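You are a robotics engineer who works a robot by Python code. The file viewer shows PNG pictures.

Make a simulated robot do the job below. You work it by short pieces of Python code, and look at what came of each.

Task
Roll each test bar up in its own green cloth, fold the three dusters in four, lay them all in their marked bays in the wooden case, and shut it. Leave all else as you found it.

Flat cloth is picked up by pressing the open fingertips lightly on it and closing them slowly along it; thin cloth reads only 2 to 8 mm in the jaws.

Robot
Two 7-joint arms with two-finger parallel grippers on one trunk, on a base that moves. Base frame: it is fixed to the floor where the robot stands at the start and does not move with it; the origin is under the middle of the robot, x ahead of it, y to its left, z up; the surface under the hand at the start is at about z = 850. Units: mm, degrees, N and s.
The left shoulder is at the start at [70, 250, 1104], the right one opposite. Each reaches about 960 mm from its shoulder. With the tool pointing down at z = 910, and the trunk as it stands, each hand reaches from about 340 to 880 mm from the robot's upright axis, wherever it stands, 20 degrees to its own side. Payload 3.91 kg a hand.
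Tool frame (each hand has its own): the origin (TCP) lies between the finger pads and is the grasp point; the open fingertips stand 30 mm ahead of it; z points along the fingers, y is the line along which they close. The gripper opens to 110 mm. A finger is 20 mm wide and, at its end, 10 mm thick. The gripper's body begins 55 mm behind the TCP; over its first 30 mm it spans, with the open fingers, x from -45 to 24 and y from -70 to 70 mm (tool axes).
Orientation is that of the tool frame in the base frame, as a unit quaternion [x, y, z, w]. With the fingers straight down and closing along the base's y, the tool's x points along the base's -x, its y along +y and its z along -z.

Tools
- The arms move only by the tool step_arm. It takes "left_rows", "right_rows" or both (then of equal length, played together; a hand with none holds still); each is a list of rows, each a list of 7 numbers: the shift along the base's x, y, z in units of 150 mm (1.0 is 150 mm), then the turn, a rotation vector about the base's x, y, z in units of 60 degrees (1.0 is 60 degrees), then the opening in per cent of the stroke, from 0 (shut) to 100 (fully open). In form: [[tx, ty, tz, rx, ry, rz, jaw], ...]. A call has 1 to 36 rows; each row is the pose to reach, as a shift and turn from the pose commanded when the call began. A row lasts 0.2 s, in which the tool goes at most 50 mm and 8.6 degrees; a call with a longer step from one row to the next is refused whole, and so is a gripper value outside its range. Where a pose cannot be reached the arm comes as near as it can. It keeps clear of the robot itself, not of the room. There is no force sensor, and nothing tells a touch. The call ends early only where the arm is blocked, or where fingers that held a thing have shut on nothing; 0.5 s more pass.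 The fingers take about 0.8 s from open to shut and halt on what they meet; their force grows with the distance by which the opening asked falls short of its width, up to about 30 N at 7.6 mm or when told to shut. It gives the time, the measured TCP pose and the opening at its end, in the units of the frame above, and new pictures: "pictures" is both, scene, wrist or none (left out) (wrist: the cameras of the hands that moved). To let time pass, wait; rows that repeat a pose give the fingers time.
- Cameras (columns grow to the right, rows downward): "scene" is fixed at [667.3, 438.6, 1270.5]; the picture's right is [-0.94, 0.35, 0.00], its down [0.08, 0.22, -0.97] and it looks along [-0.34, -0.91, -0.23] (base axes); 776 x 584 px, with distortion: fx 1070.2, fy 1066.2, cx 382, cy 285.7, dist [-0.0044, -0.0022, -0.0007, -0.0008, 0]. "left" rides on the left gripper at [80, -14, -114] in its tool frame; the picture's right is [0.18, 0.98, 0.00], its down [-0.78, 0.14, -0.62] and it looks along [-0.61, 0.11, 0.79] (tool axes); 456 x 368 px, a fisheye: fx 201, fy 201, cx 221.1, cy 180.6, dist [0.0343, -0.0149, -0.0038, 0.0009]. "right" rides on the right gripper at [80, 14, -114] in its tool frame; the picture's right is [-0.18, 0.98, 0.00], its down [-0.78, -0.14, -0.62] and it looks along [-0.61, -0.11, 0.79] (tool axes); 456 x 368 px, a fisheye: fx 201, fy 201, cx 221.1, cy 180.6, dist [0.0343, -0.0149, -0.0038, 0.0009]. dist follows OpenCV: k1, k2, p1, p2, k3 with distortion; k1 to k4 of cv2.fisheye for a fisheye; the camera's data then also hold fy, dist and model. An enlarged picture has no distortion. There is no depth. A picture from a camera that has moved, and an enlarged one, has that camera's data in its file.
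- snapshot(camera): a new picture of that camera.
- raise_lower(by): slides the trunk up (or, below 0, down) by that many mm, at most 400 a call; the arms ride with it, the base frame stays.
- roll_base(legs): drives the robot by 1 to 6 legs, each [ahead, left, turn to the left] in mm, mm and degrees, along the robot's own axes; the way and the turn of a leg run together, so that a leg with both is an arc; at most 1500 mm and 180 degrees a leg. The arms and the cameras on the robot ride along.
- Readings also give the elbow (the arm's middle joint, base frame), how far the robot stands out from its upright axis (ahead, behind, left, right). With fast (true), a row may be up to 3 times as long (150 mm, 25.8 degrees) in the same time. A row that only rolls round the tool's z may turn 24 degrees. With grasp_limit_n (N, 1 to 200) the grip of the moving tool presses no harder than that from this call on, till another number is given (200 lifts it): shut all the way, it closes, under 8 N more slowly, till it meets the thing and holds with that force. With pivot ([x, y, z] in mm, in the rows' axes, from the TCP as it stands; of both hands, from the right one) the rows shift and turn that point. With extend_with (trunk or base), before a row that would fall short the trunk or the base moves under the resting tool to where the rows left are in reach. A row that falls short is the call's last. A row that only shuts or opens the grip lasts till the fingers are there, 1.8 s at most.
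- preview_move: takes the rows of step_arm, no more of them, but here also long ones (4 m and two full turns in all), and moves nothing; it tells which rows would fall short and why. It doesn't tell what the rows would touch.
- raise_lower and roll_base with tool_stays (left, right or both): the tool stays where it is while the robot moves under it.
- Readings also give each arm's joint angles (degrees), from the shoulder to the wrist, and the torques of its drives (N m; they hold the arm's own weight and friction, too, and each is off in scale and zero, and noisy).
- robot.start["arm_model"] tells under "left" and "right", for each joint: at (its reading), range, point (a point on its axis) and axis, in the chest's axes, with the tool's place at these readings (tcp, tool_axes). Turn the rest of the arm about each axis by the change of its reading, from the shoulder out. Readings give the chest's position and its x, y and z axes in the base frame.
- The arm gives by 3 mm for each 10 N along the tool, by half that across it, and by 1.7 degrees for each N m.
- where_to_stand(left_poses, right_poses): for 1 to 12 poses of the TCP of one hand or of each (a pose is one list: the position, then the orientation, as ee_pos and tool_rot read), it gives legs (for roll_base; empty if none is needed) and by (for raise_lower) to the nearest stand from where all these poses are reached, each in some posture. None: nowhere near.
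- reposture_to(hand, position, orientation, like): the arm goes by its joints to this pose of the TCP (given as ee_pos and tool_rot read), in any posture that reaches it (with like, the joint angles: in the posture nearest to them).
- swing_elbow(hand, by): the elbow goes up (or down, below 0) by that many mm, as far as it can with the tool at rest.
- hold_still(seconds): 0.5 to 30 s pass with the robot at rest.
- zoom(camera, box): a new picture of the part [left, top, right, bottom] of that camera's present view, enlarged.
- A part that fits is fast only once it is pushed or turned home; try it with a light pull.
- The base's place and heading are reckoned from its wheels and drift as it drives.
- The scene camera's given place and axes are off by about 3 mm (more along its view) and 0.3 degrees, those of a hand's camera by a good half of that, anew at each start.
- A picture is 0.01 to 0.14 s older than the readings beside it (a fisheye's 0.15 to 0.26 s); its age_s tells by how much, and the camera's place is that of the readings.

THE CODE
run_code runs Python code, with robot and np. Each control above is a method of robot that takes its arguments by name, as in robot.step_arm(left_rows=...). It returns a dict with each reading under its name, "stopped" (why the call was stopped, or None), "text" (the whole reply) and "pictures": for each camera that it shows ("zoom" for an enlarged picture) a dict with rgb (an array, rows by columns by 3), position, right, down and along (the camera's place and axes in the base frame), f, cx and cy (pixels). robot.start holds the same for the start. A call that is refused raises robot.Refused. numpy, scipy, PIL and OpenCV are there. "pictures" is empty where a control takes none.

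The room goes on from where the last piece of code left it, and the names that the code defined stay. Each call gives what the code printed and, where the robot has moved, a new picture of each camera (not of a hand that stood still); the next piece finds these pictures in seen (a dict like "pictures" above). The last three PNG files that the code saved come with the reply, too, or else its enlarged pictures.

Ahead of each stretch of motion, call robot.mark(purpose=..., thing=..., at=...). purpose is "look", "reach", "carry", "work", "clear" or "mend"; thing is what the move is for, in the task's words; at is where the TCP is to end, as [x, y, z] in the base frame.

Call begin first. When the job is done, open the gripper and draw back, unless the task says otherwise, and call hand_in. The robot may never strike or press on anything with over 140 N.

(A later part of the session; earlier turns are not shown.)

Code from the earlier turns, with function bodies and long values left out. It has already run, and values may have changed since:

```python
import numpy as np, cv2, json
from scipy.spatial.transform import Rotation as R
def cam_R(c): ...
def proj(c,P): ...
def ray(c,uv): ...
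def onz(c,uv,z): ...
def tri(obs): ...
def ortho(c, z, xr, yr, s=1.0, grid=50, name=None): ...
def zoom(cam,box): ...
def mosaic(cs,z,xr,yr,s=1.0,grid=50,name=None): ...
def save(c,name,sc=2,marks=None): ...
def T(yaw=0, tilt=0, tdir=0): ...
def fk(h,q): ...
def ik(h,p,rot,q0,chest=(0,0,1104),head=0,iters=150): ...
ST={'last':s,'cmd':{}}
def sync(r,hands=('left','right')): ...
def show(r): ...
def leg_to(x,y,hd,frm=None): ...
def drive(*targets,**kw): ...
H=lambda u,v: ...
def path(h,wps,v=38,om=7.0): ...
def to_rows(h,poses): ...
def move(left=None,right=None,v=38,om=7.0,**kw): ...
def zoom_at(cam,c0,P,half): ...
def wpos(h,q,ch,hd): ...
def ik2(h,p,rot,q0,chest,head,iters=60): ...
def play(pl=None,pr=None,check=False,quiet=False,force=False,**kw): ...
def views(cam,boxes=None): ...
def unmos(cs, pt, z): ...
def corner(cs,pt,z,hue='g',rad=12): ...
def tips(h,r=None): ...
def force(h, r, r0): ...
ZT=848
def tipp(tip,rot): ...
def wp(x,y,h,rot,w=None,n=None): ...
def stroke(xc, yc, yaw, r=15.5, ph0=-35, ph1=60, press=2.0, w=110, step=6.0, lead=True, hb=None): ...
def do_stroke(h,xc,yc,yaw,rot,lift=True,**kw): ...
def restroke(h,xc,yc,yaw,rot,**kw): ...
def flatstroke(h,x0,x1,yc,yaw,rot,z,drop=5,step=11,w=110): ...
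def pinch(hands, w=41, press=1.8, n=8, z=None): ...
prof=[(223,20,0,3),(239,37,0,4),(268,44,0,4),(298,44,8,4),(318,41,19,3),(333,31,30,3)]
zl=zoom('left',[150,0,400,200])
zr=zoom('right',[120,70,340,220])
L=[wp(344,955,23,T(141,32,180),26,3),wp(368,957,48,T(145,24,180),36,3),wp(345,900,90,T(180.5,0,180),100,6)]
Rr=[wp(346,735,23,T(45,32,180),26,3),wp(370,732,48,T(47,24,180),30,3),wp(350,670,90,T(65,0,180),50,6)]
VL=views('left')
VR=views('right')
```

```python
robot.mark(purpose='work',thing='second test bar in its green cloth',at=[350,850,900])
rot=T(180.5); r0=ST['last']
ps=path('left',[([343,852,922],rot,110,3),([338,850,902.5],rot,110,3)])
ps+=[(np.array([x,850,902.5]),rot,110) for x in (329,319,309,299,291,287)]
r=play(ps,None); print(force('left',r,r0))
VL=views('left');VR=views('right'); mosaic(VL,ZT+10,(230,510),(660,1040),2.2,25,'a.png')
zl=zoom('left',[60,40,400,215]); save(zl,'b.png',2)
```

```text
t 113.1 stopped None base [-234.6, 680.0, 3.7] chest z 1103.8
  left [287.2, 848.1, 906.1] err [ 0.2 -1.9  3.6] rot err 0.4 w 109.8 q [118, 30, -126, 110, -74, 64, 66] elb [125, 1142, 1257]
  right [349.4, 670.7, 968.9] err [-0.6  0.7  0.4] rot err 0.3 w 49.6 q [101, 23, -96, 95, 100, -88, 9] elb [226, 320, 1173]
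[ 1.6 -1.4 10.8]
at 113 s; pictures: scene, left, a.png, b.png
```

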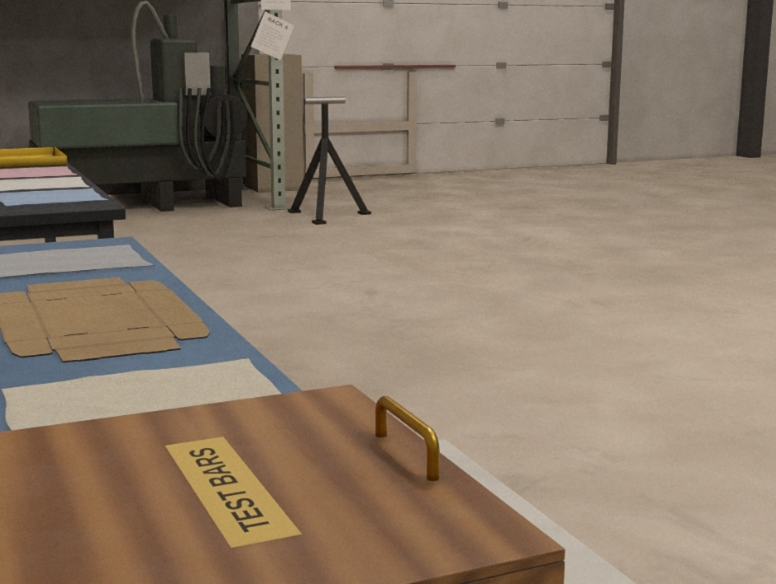

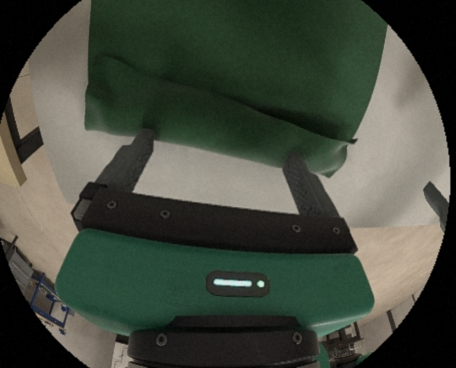

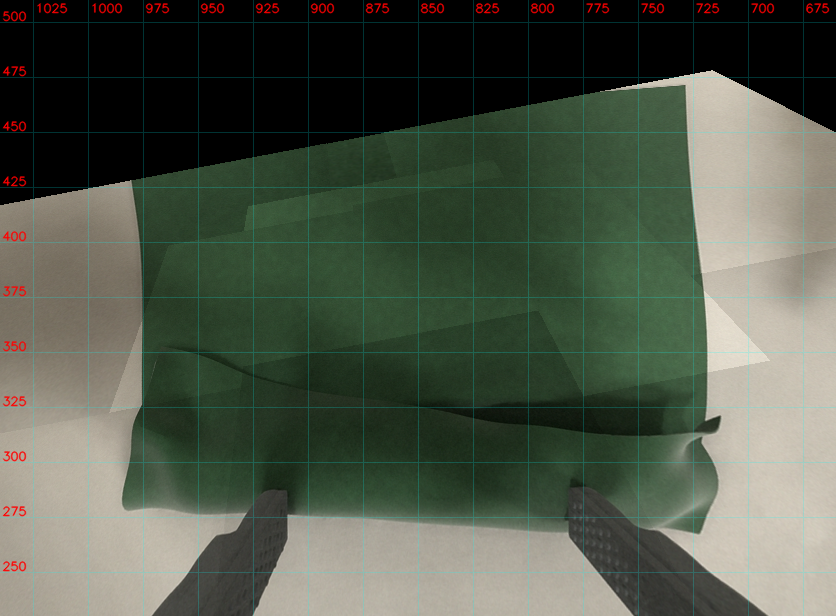

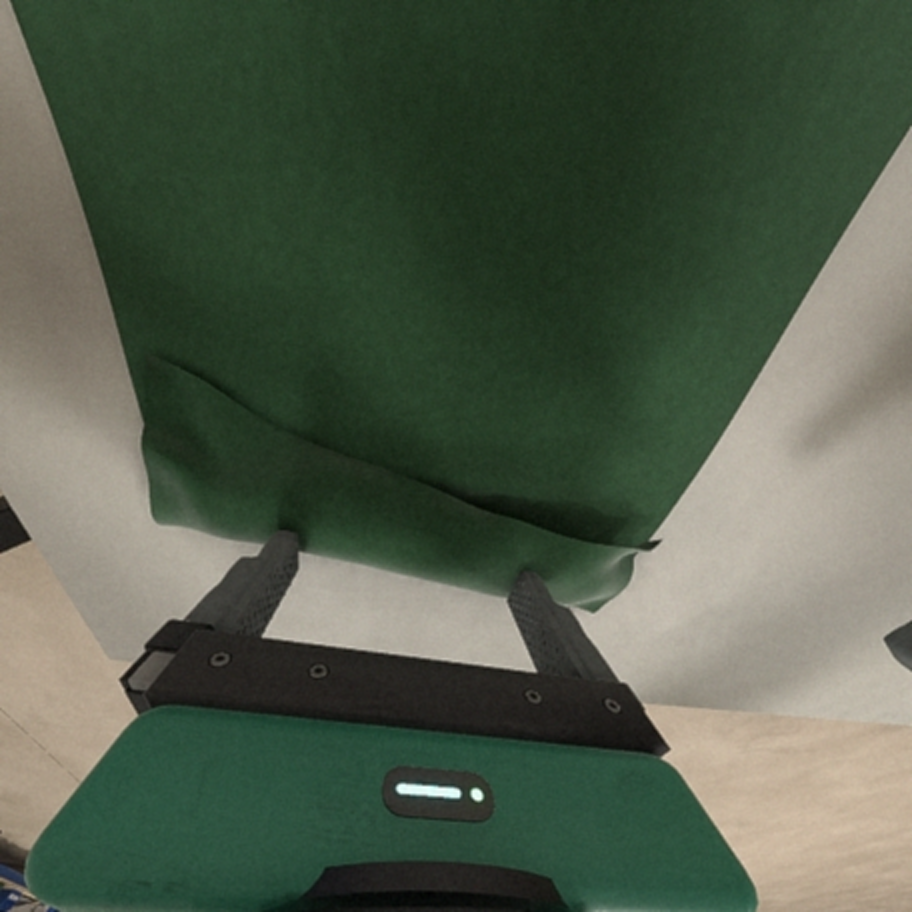

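```python
xs=[293,302,311,320,329,338,346,353]; zs=[902.5,902.5,902.5,902.5,902.5,902,900.5,898.5]
ps=[(np.array([x,850+0.02*(x-287),z]),T(180.5+3.5*(i+1)/8),110) for i,(x,z) in enumerate(zip(xs,zs))]
r=play(ps,None); print(force('left',r,r0))
VL=views('left'); mosaic(VL,ZT+14,(230,510),(660,1040),2.2,25,'a.png')
zl=zoom('left',[60,40,400,215]); save(zl,'b.png',2)
zr=zoom('right',[190,90,320,210]); save(zr,'c.png',1.5)
```

```text
t 115.2 stopped None base [-234.5, 680.0, 3.7] chest z 1103.6
  left [354.2, 850.0, 898.4] err [ 1.2 -1.3 -0.1] rot err 0.7 w 109.8 q [114, 26, -125, 97, -70, 65, 60] elb [147, 1119, 1242]
  right [350.0, 670.9, 968.6] err [0.  0.9 0.1] rot err 0.3 w 49.6 q [101, 23, -96, 95, 100, -88, 9] elb [226, 320, 1174]
[ 4.6 -3.1 -0.8]
at 115 s; pictures: scene, left, a.png, b.png, c.png
```

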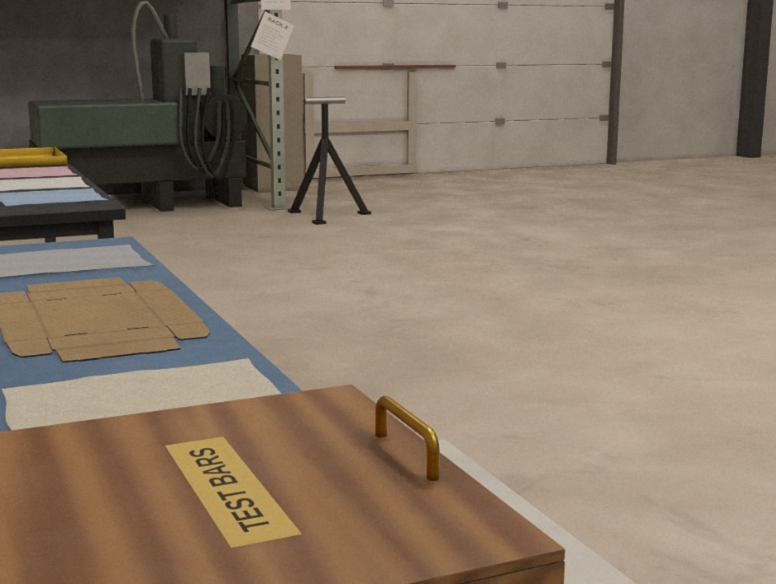

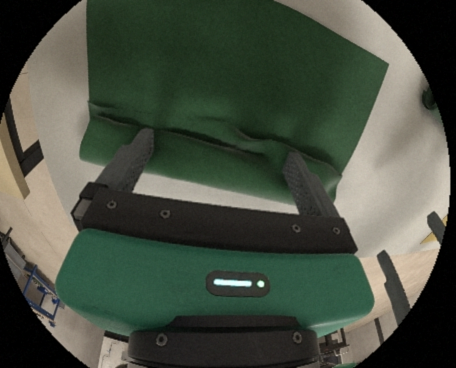

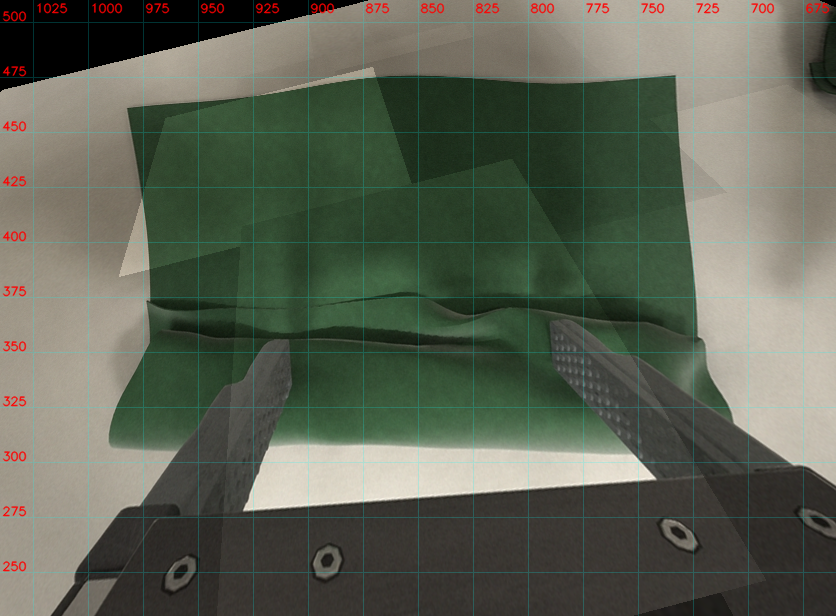

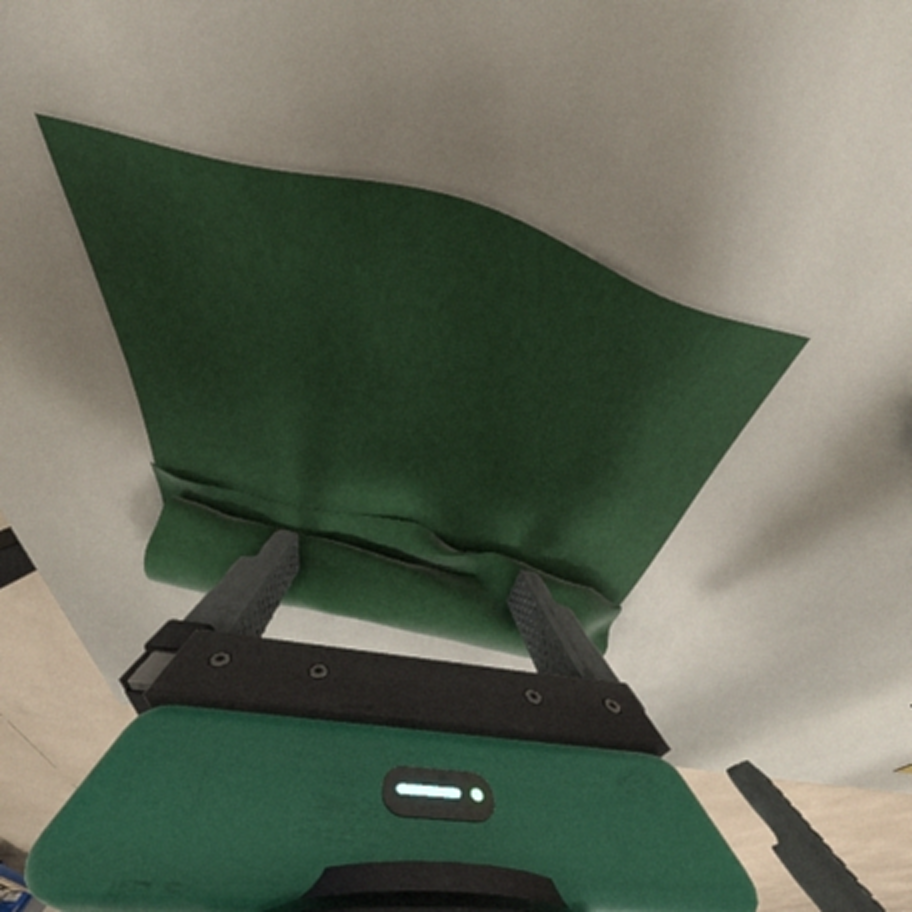

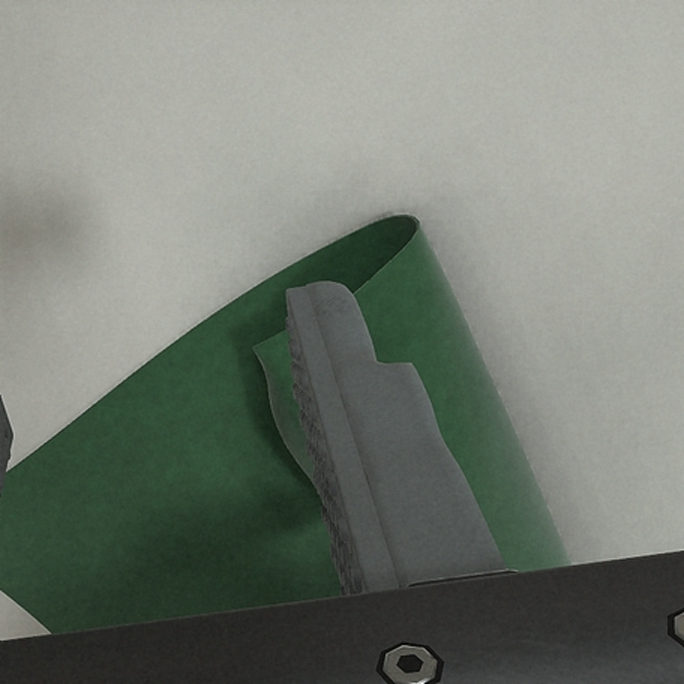

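```python
ps=flatstroke('left',307,400,850,1.5,T(181.5),902.5,drop=2)
r=play(ps,None); print(force('left',r,r0))
VL=views('left'); mosaic(VL,ZT+14,(280,560),(660,1040),2.2,25,'a.png')
zr=zoom('right',[170,100,310,220]); save(zr,'c.png',1.5)
```

```text
t 118.4 stopped None base [-234.6, 680.0, 3.7] chest z 1103.6
  left [400.6, 850.5, 899.4] err [ 0.6 -1.9 -1.1] rot err 0.4 w 110.0 q [110, 24, -123, 87, -69, 68, 52] elb [161, 1104, 1225]
  right [349.7, 670.6, 969.0] err [-0.3  0.6  0.5] rot err 0.3 w 49.6 q [101, 23, -96, 95, 100, -88, 9] elb [226, 320, 1174]
[ 3.3 -4.5 -5.8]
at 119 s; pictures: scene, left, a.png, c.png
```

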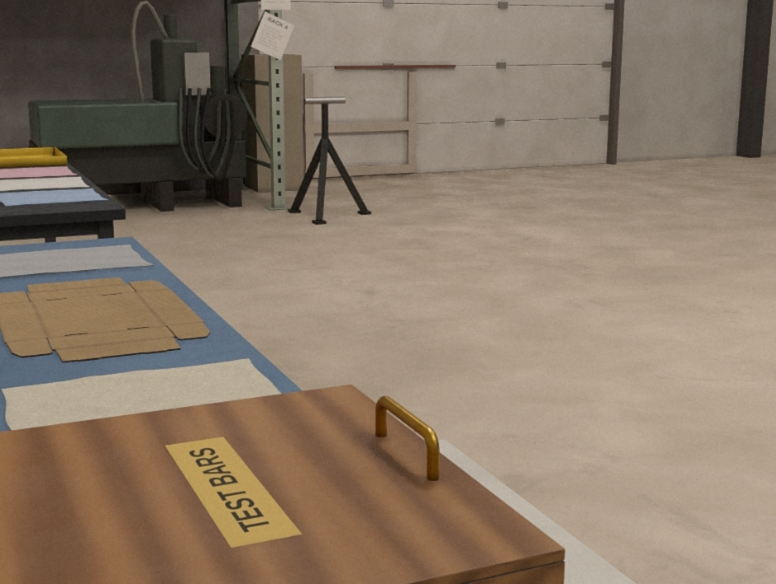

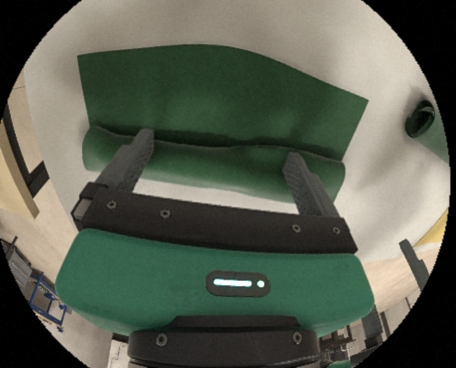

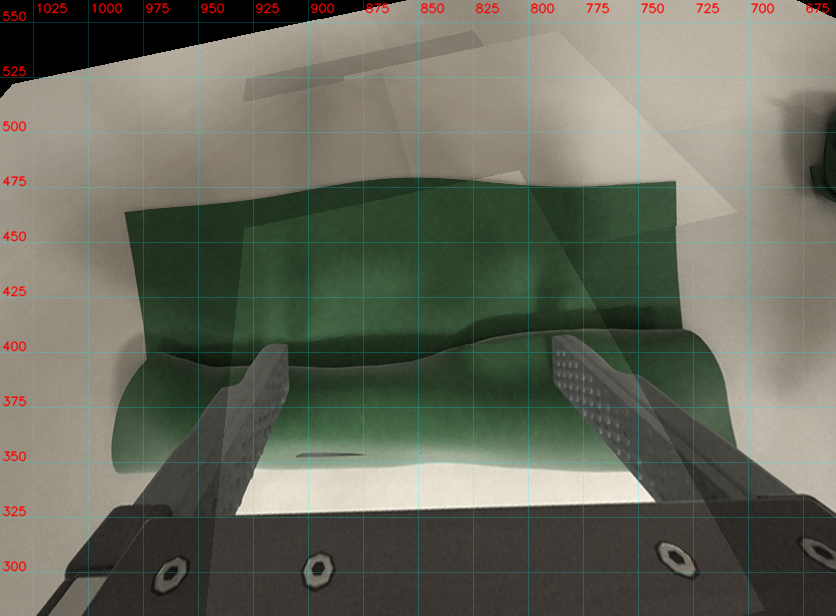

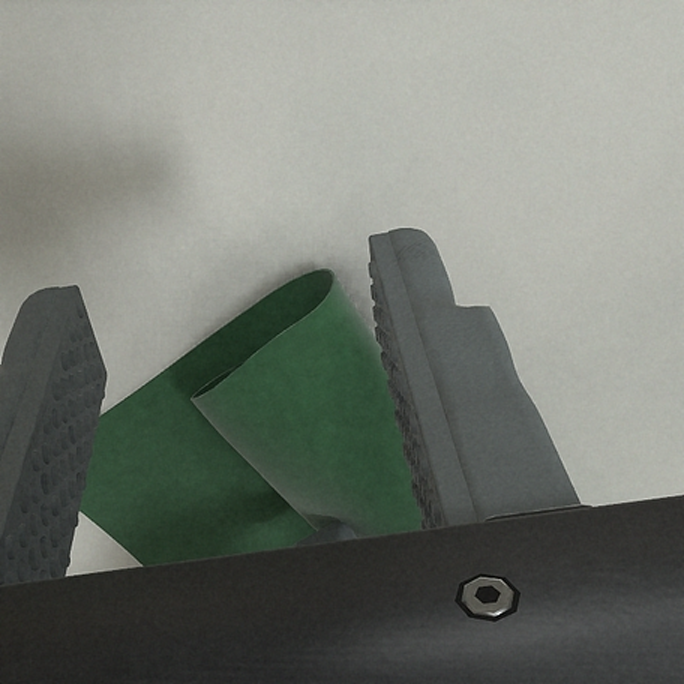

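```python
ps=flatstroke('left',351,442,850,1.5,T(181.5),902.5,drop=2)
r=play(ps,None); print(force('left',r,r0))
VL=views('left'); mosaic(VL,ZT+14,(280,560),(660,1040),2.2,25,'a.png')
zl=zoom_at('left',VL[0],[488,650,866],18); print(zl['f']); save(zl,'c.png',1.5)
```

```text
t 121.9 stopped None base [-234.5, 680.0, 3.7] chest z 1103.1
  left [443.4, 850.7, 901.8] err [ 1.4 -1.7  1.3] rot err 0.5 w 110.0 q [108, 20, -122, 77, -67, 71, 46] elb [175, 1082, 1211]
  right [349.9, 670.5, 968.6] err [-0.1  0.5  0.1] rot err 0.3 w 49.6 q [101, 23, -96, 95, 100, -88, 9] elb [226, 320, 1173]
[ 5.6 -3.9 -3.1]
929.1
at 122 s; pictures: scene, left, a.png, c.png
```

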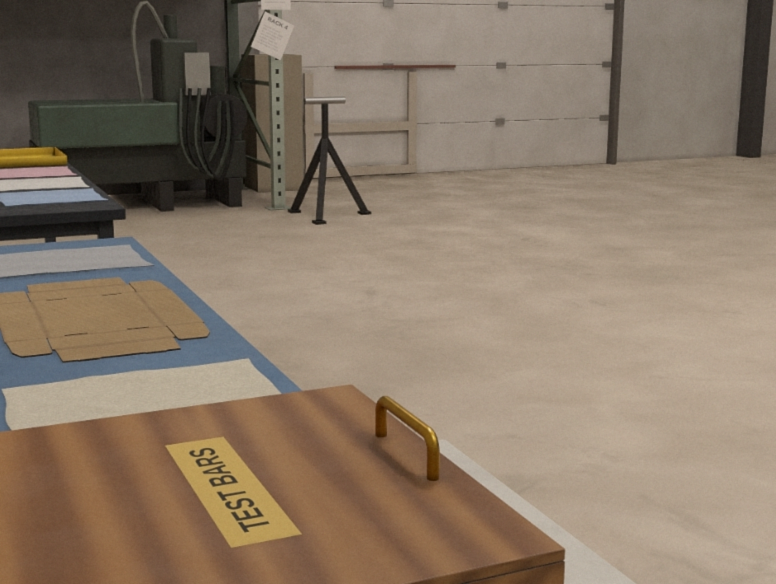

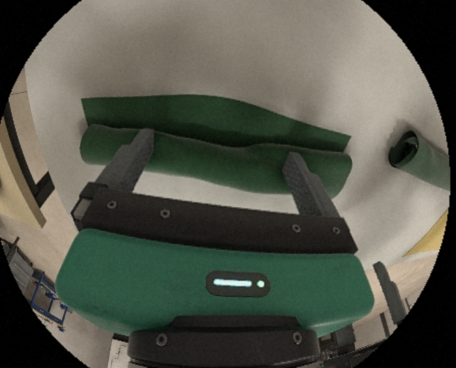

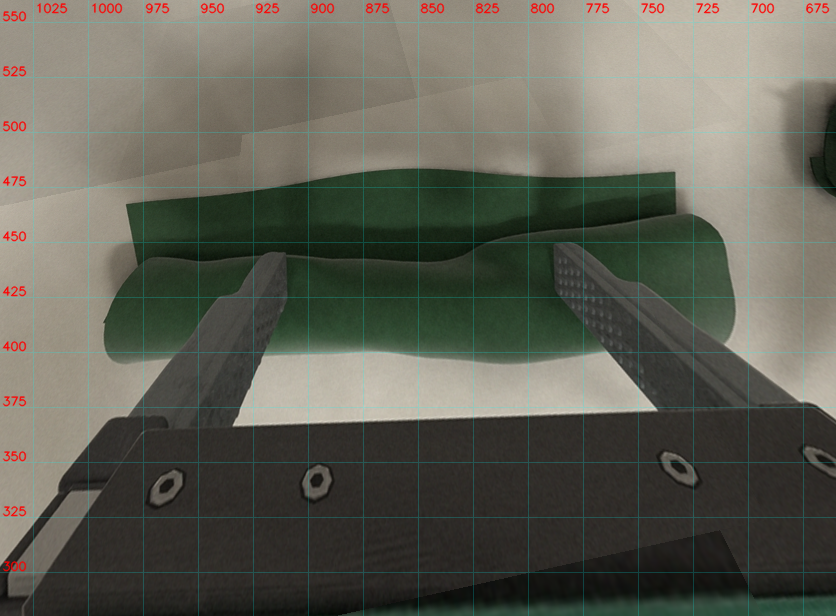

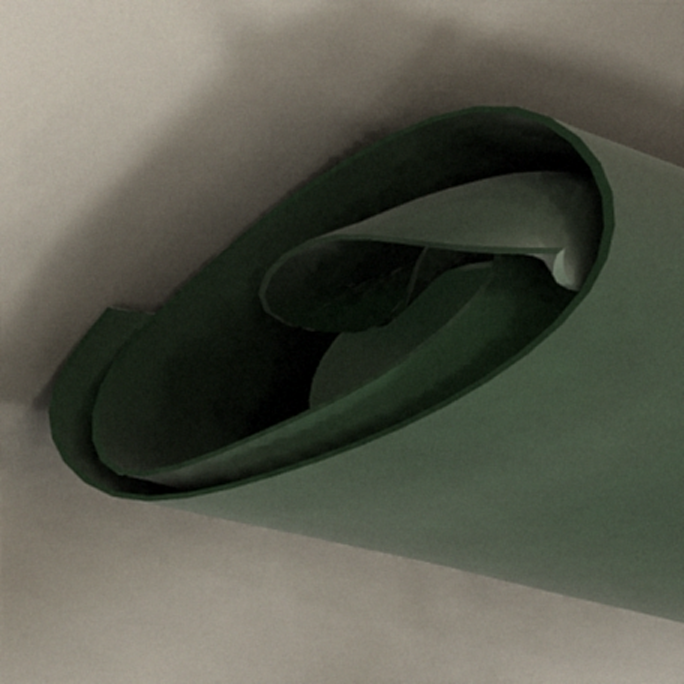

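```python
ps=flatstroke('left',399,486,850,1.5,T(181.5),902.5,drop=1)
p=ps[-1][0]
ps+=[(p+d,T(181.5),110) for d in (np.array([1,0,5.]),np.array([1,0,18.]),np.array([0,0,40.]))]
r=play(ps,None)
VL=views('left'); mosaic(VL,ZT+16,(330,610),(660,1040),2.2,25,'a.png')
```

```text
t 125.5 stopped None base [-234.6, 680.0, 3.7] chest z 1104.2
  left [486.4, 850.3, 941.2] err [ 0.4 -2.  -0.3] rot err 0.3 w 110.0 q [108, 16, -120, 65, -64, 76, 39] elb [184, 1056, 1215]
  right [349.8, 670.5, 969.0] err [-0.2  0.5  0.5] rot err 0.3 w 49.6 q [101, 23, -96, 95, 100, -88, 9] elb [226, 320, 1174]
at 125 s; pictures: scene, left, a.png
```

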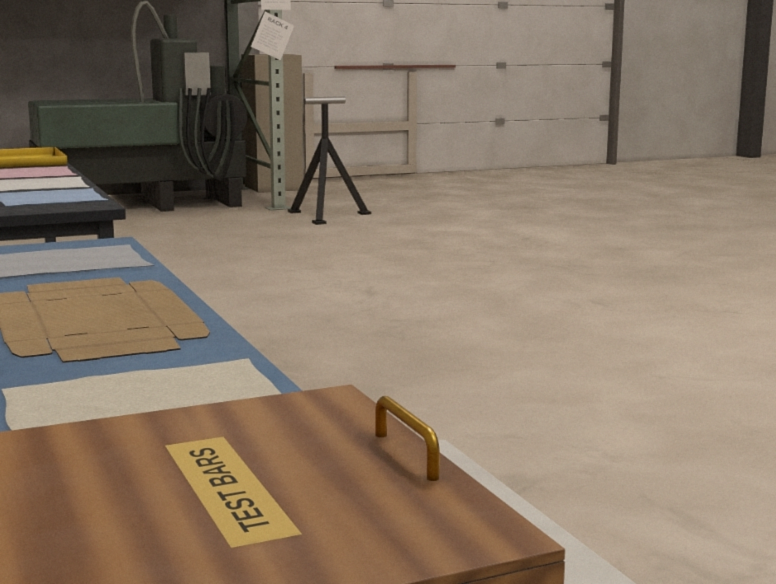

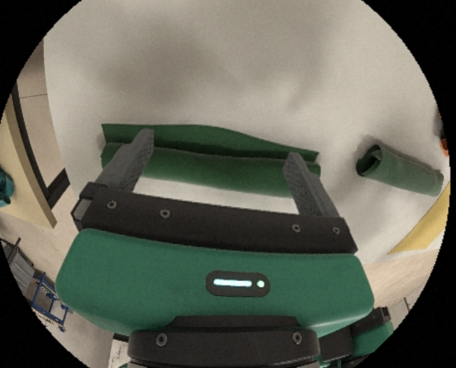

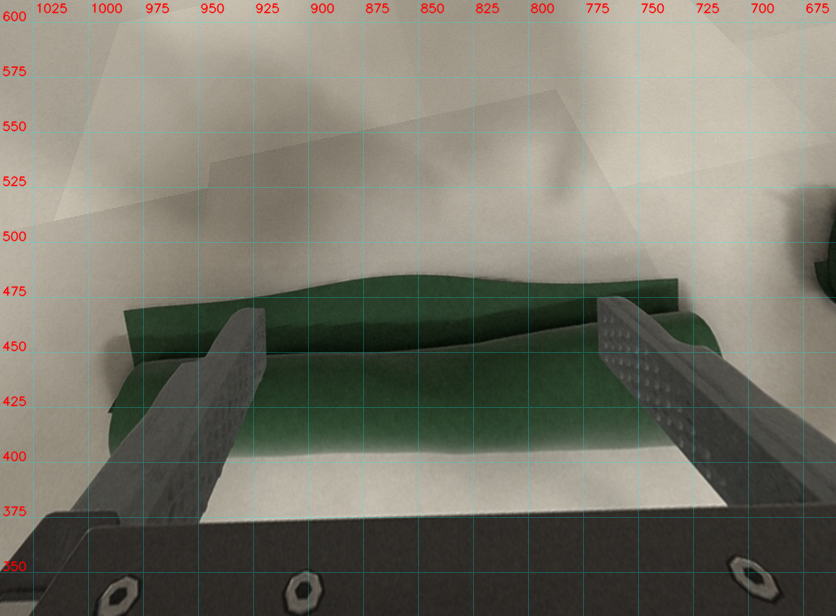

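```python
rot=T(181.5)
ps=path('left',[([425,850,928],rot,110,2),([408,850,916],rot,110,1),([410,850,902],rot,110,2)])
ps+=[(np.array([x,850.5,902]),rot,110) for x in (419,429,439,449,459,468,475)]
r=play(ps,None); print(force('left',r,r0))
VL=views('left'); mosaic(VL,ZT+16,(330,610),(660,1040),2.2,25,'a.png')
```

```text
t 128.3 stopped None base [-234.5, 680.0, 3.7] chest z 1104.2
  left [476.6, 848.3, 905.6] err [ 1.6 -2.2  3.6] rot err 0.8 w 110.0 q [106, 17, -120, 68, -66, 74, 42] elb [187, 1060, 1199]
  right [349.9, 670.1, 968.6] err [-0.1  0.1  0.1] rot err 0.3 w 49.6 q [101, 23, -96, 95, 100, -88, 9] elb [226, 320, 1174]
[ 5.6 -5.  -0.2]
at 128 s; pictures: scene, left, a.png
```

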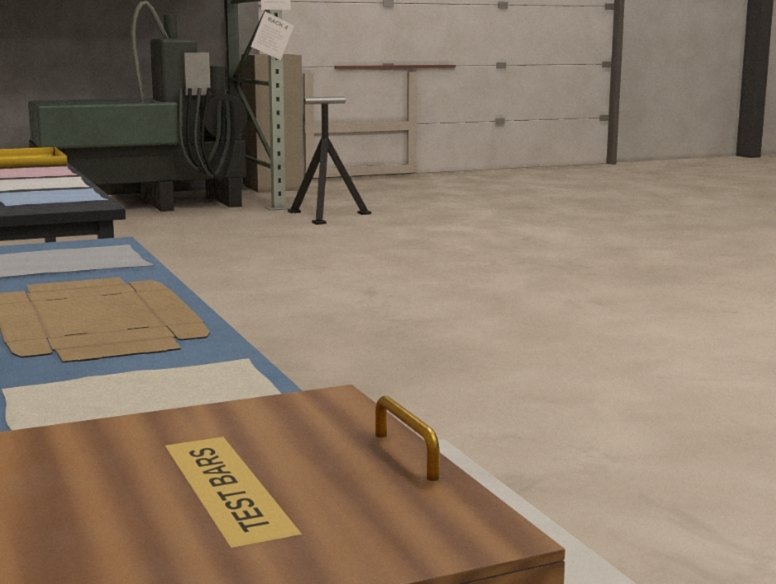

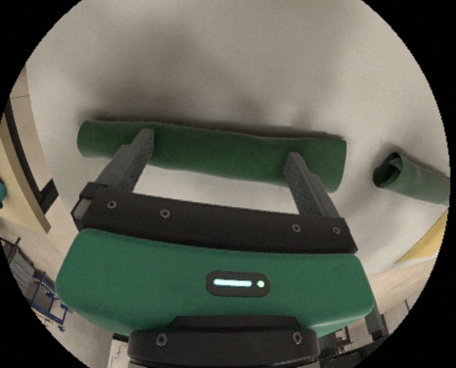

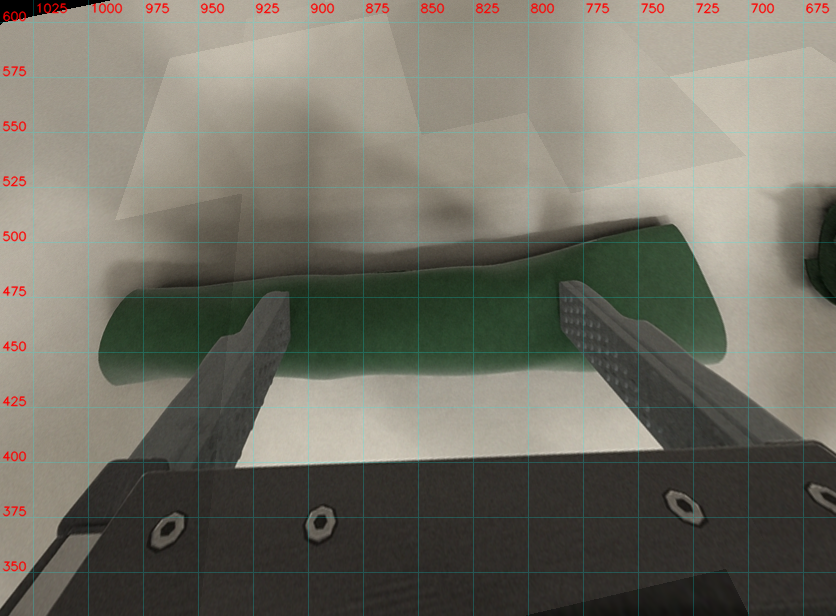

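```python
robot.mark(purpose='clear',thing='second test bar in its green cloth',at=[477,850,950])
ps=[(np.array([x,850,z]),rot,110) for x,z in ((477,904),(479,905.5),(480,907),(480,910),(480,918),(480,935),(480,950))]
r=play(ps,None)
VL=views('left'); mosaic(VL,ZT+16,(330,610),(660,1040),2.2,25,'a.png')
```

```text
t 130.8 stopped None base [-234.6, 680.0, 3.7] chest z 1103.4
  left [480.5, 848.3, 949.5] err [ 0.5 -1.7 -0.5] rot err 0.3 w 110.0 q [109, 17, -119, 67, -64, 77, 40] elb [181, 1059, 1220]
  right [349.9, 670.3, 968.7] err [-0.1  0.3  0.2] rot err 0.3 w 49.6 q [101, 23, -96, 95, 100, -88, 9] elb [226, 320, 1174]
at 131 s; pictures: scene, left, a.png
```

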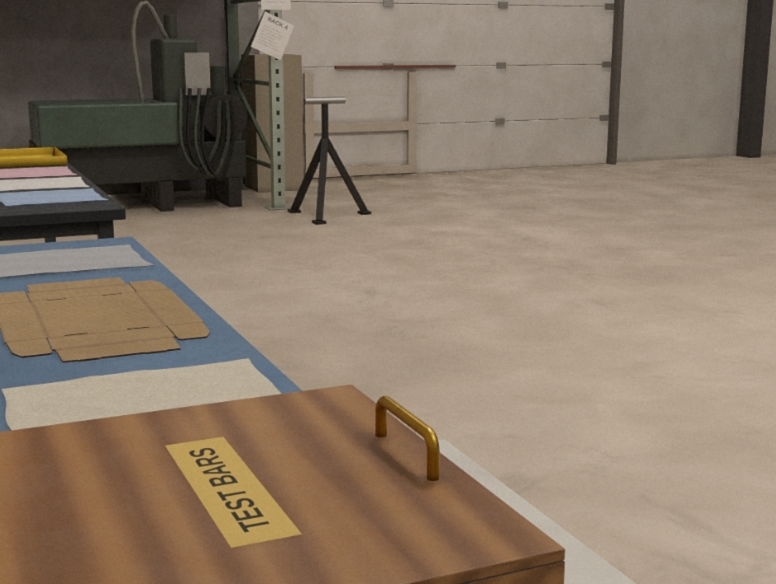

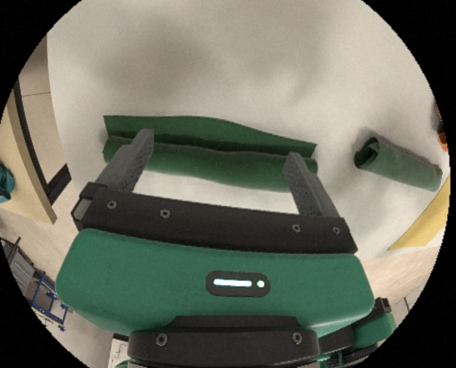

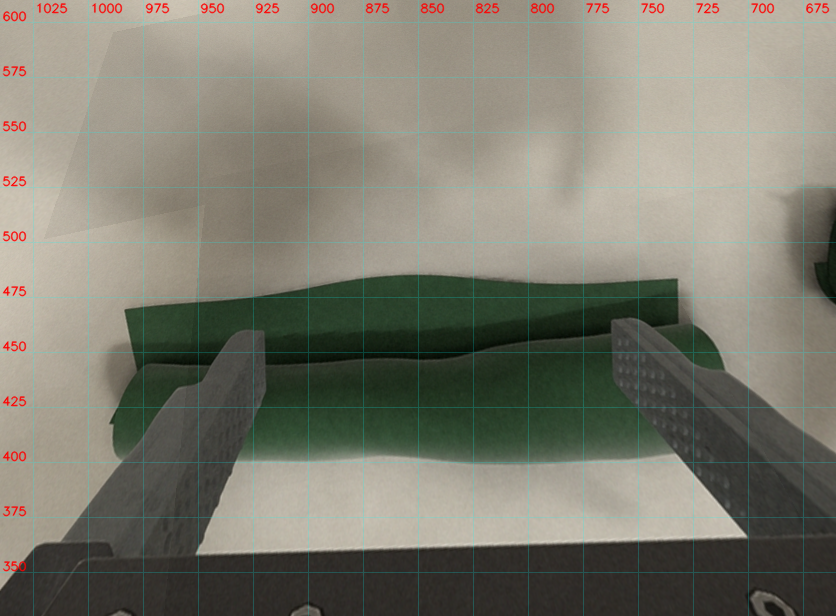

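```python
robot.mark(purpose='work',thing='second test bar in its green cloth',at=[514,851,900])
ps=path('left',[([420,850,938],rot,110,2),([394,850,918],rot,110,2),([396,850,896.5],rot,110,2)])
ps+=[(np.array([x,850.5,z]),rot,110) for x,z in ((405,896.5),(414,897),(425,899.5),(437,902),(449,902.5),(461,902.5),(473,902.5),(485,902.5),(495,902.5),(504,902),(511,901))]
r=play(ps,None)
VL=views('left'); mosaic(VL,ZT+16,(330,610),(660,1040),2.2,25,'a.png')
```

```text
t 134.8 stopped None base [-234.6, 680.0, 3.7] chest z 1103.4
  left [510.9, 849.5, 901.5] err [-0.1 -1.   0.5] rot err 0.4 w 110.0 q [103, 13, -119, 58, -65, 76, 36] elb [198, 1036, 1180]
  right [349.6, 670.2, 969.0] err [-0.4  0.2  0.5] rot err 0.3 w 49.6 q [101, 23, -96, 95, 100, -88, 9] elb [226, 319, 1174]
at 135 s; pictures: scene, left, a.png
```

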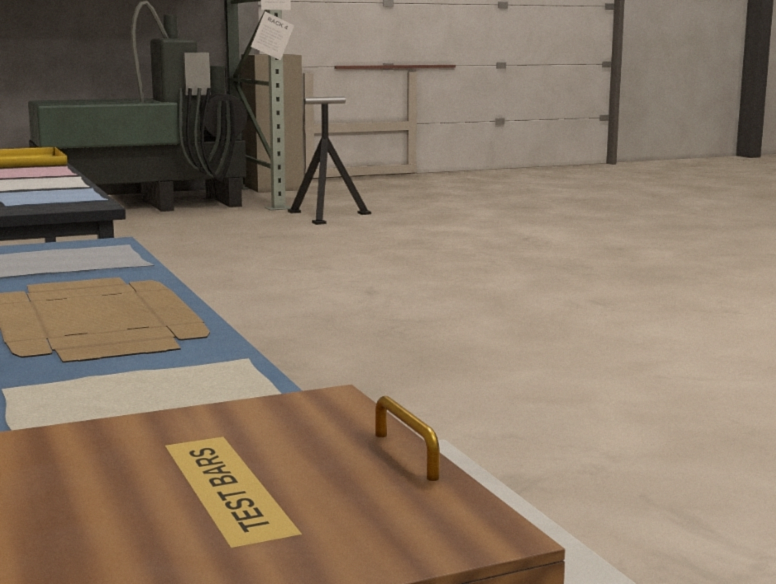

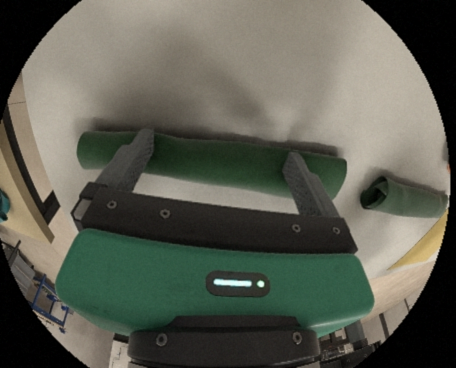

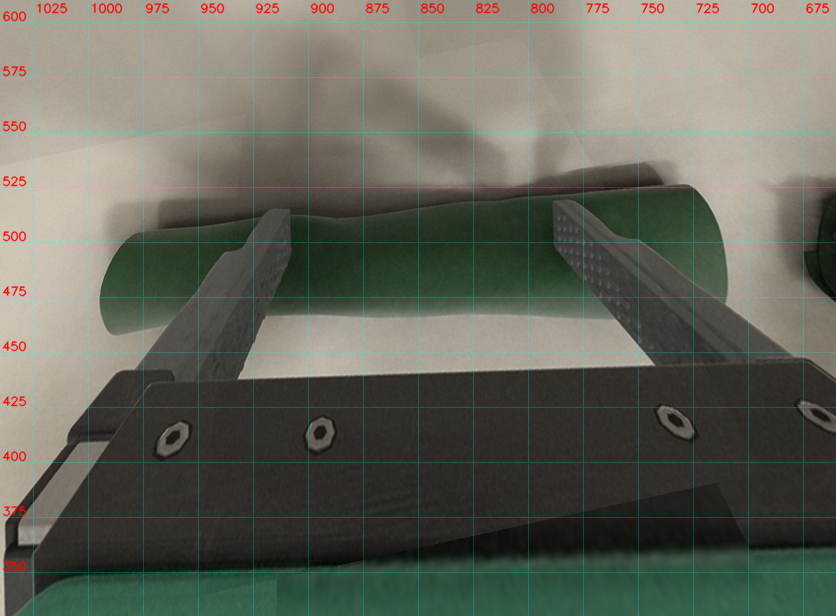

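```python
robot.mark(purpose='clear',thing='second test bar in its green cloth',at=[500,850,960])
ps=[(np.array([x,850.5,z]),rot,110) for x,z in ((512,904),(512,910),(512,922),(508,942),(500,960))]
r=play(ps,None)
VL=views('left'); mosaic(VL,ZT+16,(330,610),(660,1040),2.2,25,'a.png')
```

```text
t 136.4 stopped None base [-234.6, 680.0, 3.7] chest z 1104.3
  left [500.4, 849.4, 960.0] err [ 0.4 -1.1  0. ] rot err 0.3 w 110.0 q [108, 15, -119, 61, -63, 79, 36] elb [187, 1044, 1217]
  right [349.8, 670.2, 968.8] err [-0.2  0.2  0.3] rot err 0.3 w 49.6 q [101, 23, -96, 95, 100, -88, 9] elb [226, 320, 1174]
at 136 s; pictures: scene, left, a.png
```

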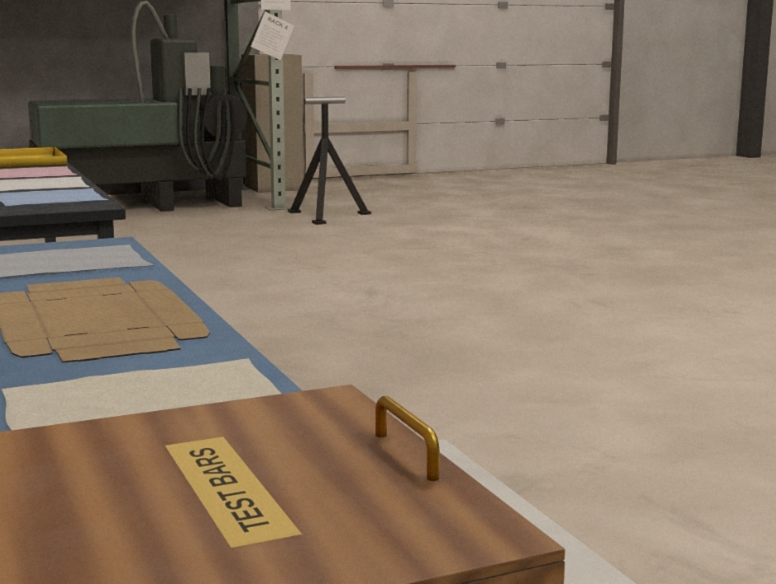

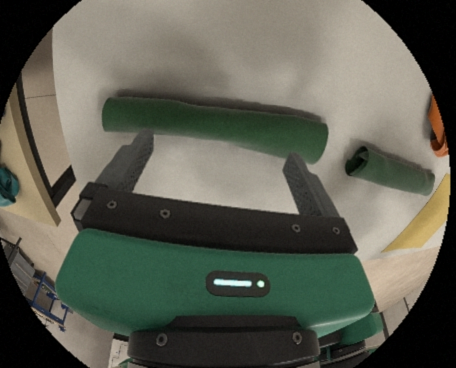

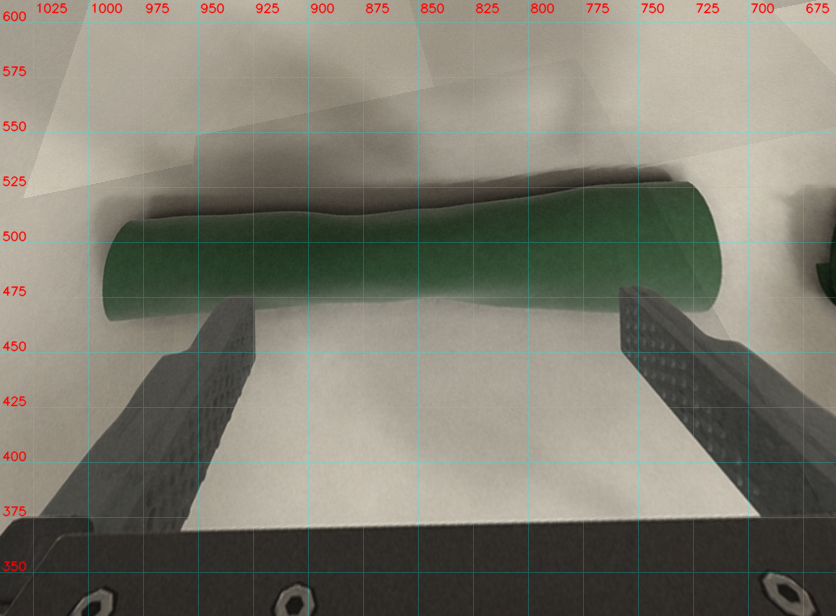

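```python
robot.mark(purpose='reach',thing='lid of the wooden case',at=[361,-320,985])
r=robot.raise_lower(by=150); ST['last']=r; sync(r); show(r)
def rebase(poses,frm,to=None):
    # poses as they'd be with the base at 'frm', told for the base at 'to'
    to=to or ST['last']['robot x, y, heading']; Q=R.from_euler('z',to[2]-frm[2],degrees=True)
    return [(Q.apply(np.array(p,float)-[frm[0],frm[1],0])+[to[0],to[1],0],Q*rt,w) for p,rt,w in poses]
HY=3.1; ux=np.array([np.cos(np.radians(HY)),np.sin(np.radians(HY)),0])
hinge=np.array([699,-302,922.]); hd0=np.array([361.5,-320.3,963.])
def handle_at(th,hinge,hd0):
    ax=np.array([-ux[1],ux[0],0]); return hinge+R.from_rotvec(ax*np.radians(th)).apply(hd0-hinge)
def lidpose(th,hinge,hd0,t0=25,t1=0,deep=8):
    tl=t0+(t1-t0)*min(1,th/90); rot=T(90+HY,tl,180+HY)
    return (handle_at(th,hinge,hd0)-rot.apply([0,0,30-deep]),rot)
for C in [(60,-50,3),(60,0,3),(90,-20,3)]:
    pre=lidpose(0,hinge,hd0); pre=(pre[0]+[0,0,90],pre[1],40)
    a=rebase([pre],C); ps=path('right',a)[::2]+a+rebase([(*lidpose(th,hinge,hd0),0) for th in range(0,111,10)],C)
    print(C,len(ps)); play(None,ps,check=True)
```

```text
t 138.7 stopped None base [-234.6, 680.0, 3.7] chest z 1253.8
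  left [501.3, 849.6, 1107.7] err [0. 0. 0.] rot err 0.0 w 110.0 q [108, 15, -119, 61, -63, 79, 37] elb [187, 1045, 1365]
  right [350.5, 670.4, 1118.0] err [0. 0. 0.] rot err 0.0 w 49.6 q [101, 24, -96, 95, 100, -87, 9] elb [226, 319, 1324]
(60, -50, 3) 18
18 rows: every row is in reach
(60, 0, 3) 19
19 rows: every row is in reach
(90, -20, 3) 19
19 rows: every row is in reach
at 139 s; pictures: scene, right, left
```

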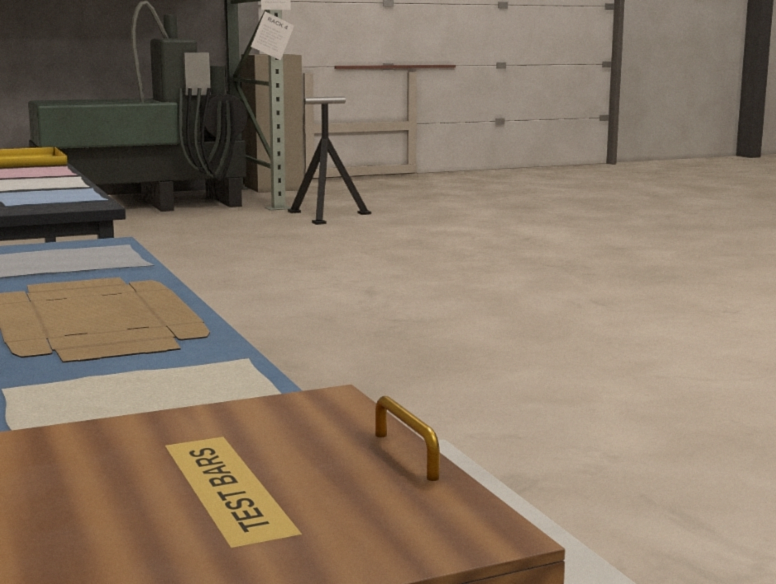

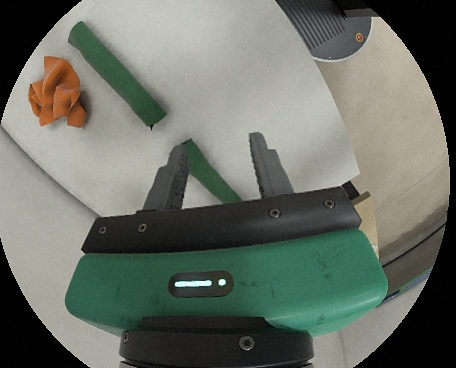

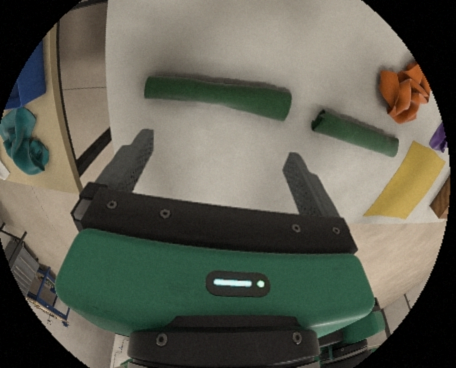

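```python
OA=[zoom_at('right',robot.snapshot(camera='right')['pictures']['right'],[640,440,870],42),zoom_at('left',robot.snapshot(camera='left')['pictures']['left'],[640,440,870],36)]
save(np.hstack([c['rgb'] for c in OA]),'a.png',1.6)
C=(60,-50,3)
pre=lidpose(0,hinge,hd0); pre=(pre[0]+[0,0,90],pre[1],40)
Rr=rebase([pre],C); L=rebase([(np.array([560,170,1110.]),T(181),60)],C)
r=move(L,Rr)
r=drive(C)
```

```text
t 141.8 stopped None base [-234.6, 680.0, 3.7] chest z 1254.2
  left [261.6, 905.6, 1111.9] err [-1.1 -0.5  1.9] rot err 0.4 w 60.0 q [125, 41, -125, 116, -71, 70, 62] elb [66, 1200, 1424]
  right [79.1, 414.5, 1073.4] err [-0.4  0.5  0.5] rot err 0.2 w 41.4 q [94, 71, -96, 139, 112, -97, -21] elb [21, 75, 1263]
t 145.9 stopped None base [56.4, -55.0, 3.1] chest z 1254.2
  left [555.6, 159.7, 1112.1] err [0. 0. 0.] rot err 0.0 w 60.0 q [125, 41, -125, 116, -71, 70, 62] elb [362, 458, 1424]
  right [367.7, -329.2, 1073.5] err [0. 0. 0.] rot err 0.0 w 41.4 q [94, 71, -96, 140, 112, -97, -21] elb [307, -667, 1263]
at 146 s; pictures: scene, right, left, a.png
```

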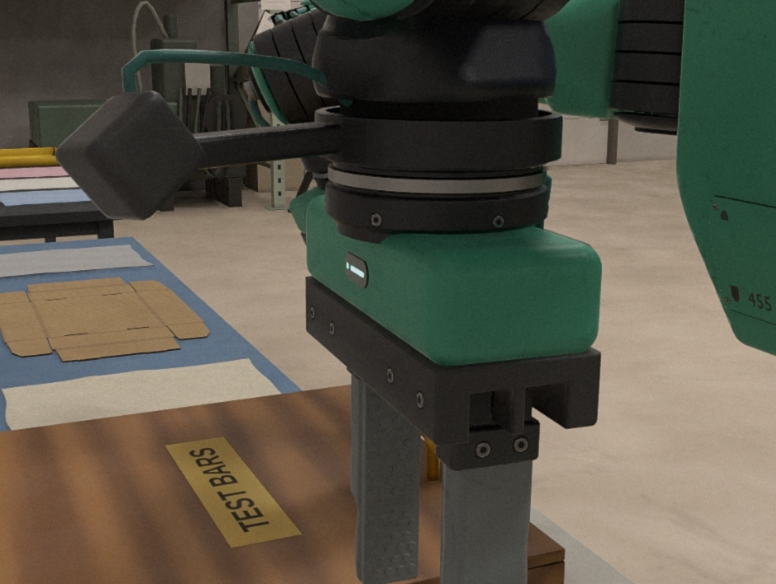

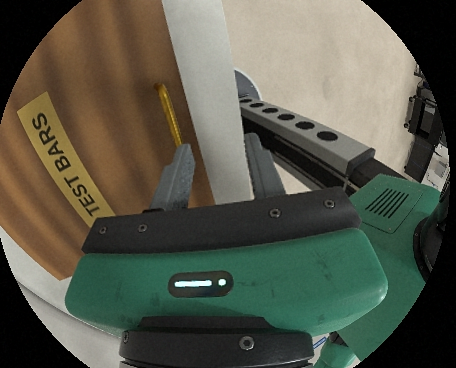

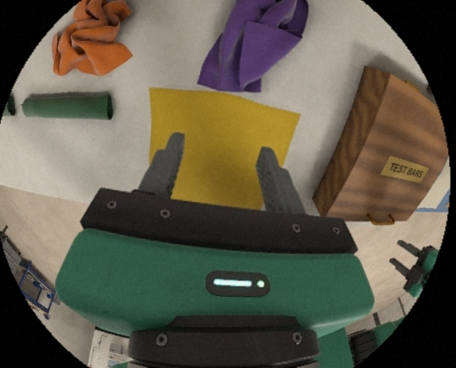

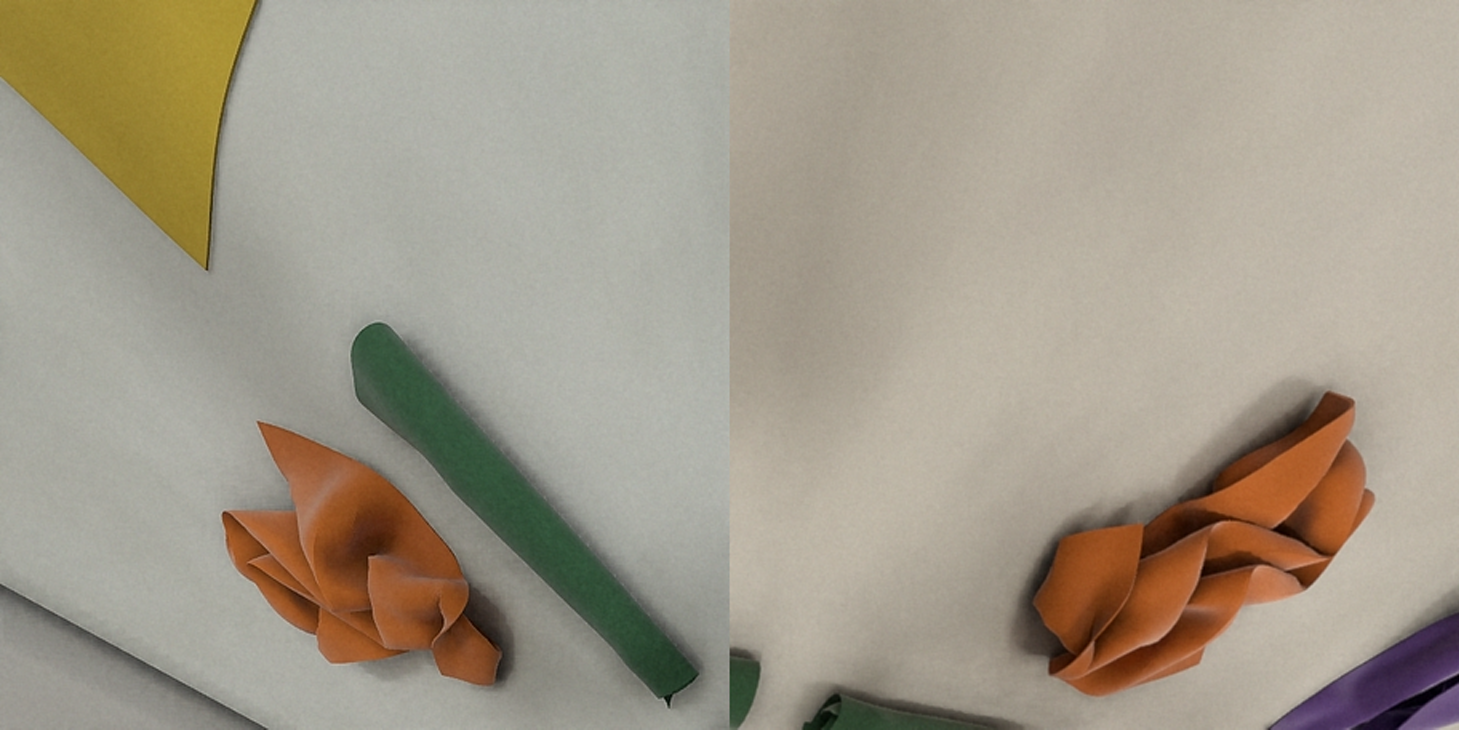

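```python
CR=robot.snapshot(camera='right')['pictures']['right']; CL=robot.snapshot(camera='left')['pictures']['left']
zh=zoom('right',[120,60,230,170]); save(zh,'a.png',2,marks=[hd0,[364,-371.2,932],[359.2,-269.5,932],[364,-371.2,963]])
PC=zoom('left',[185,0,315,100]); OC=zoom('left',[45,0,140,85])
save(np.hstack([PC['rgb'],OC['rgb']]),'b.png',1.7)
VR=views('right'); mosaic(VR,931,(250,750),(-560,-60),1.8,25,'c.png');
```

```text
at 146 s; pictures: a.png, b.png, c.png
```

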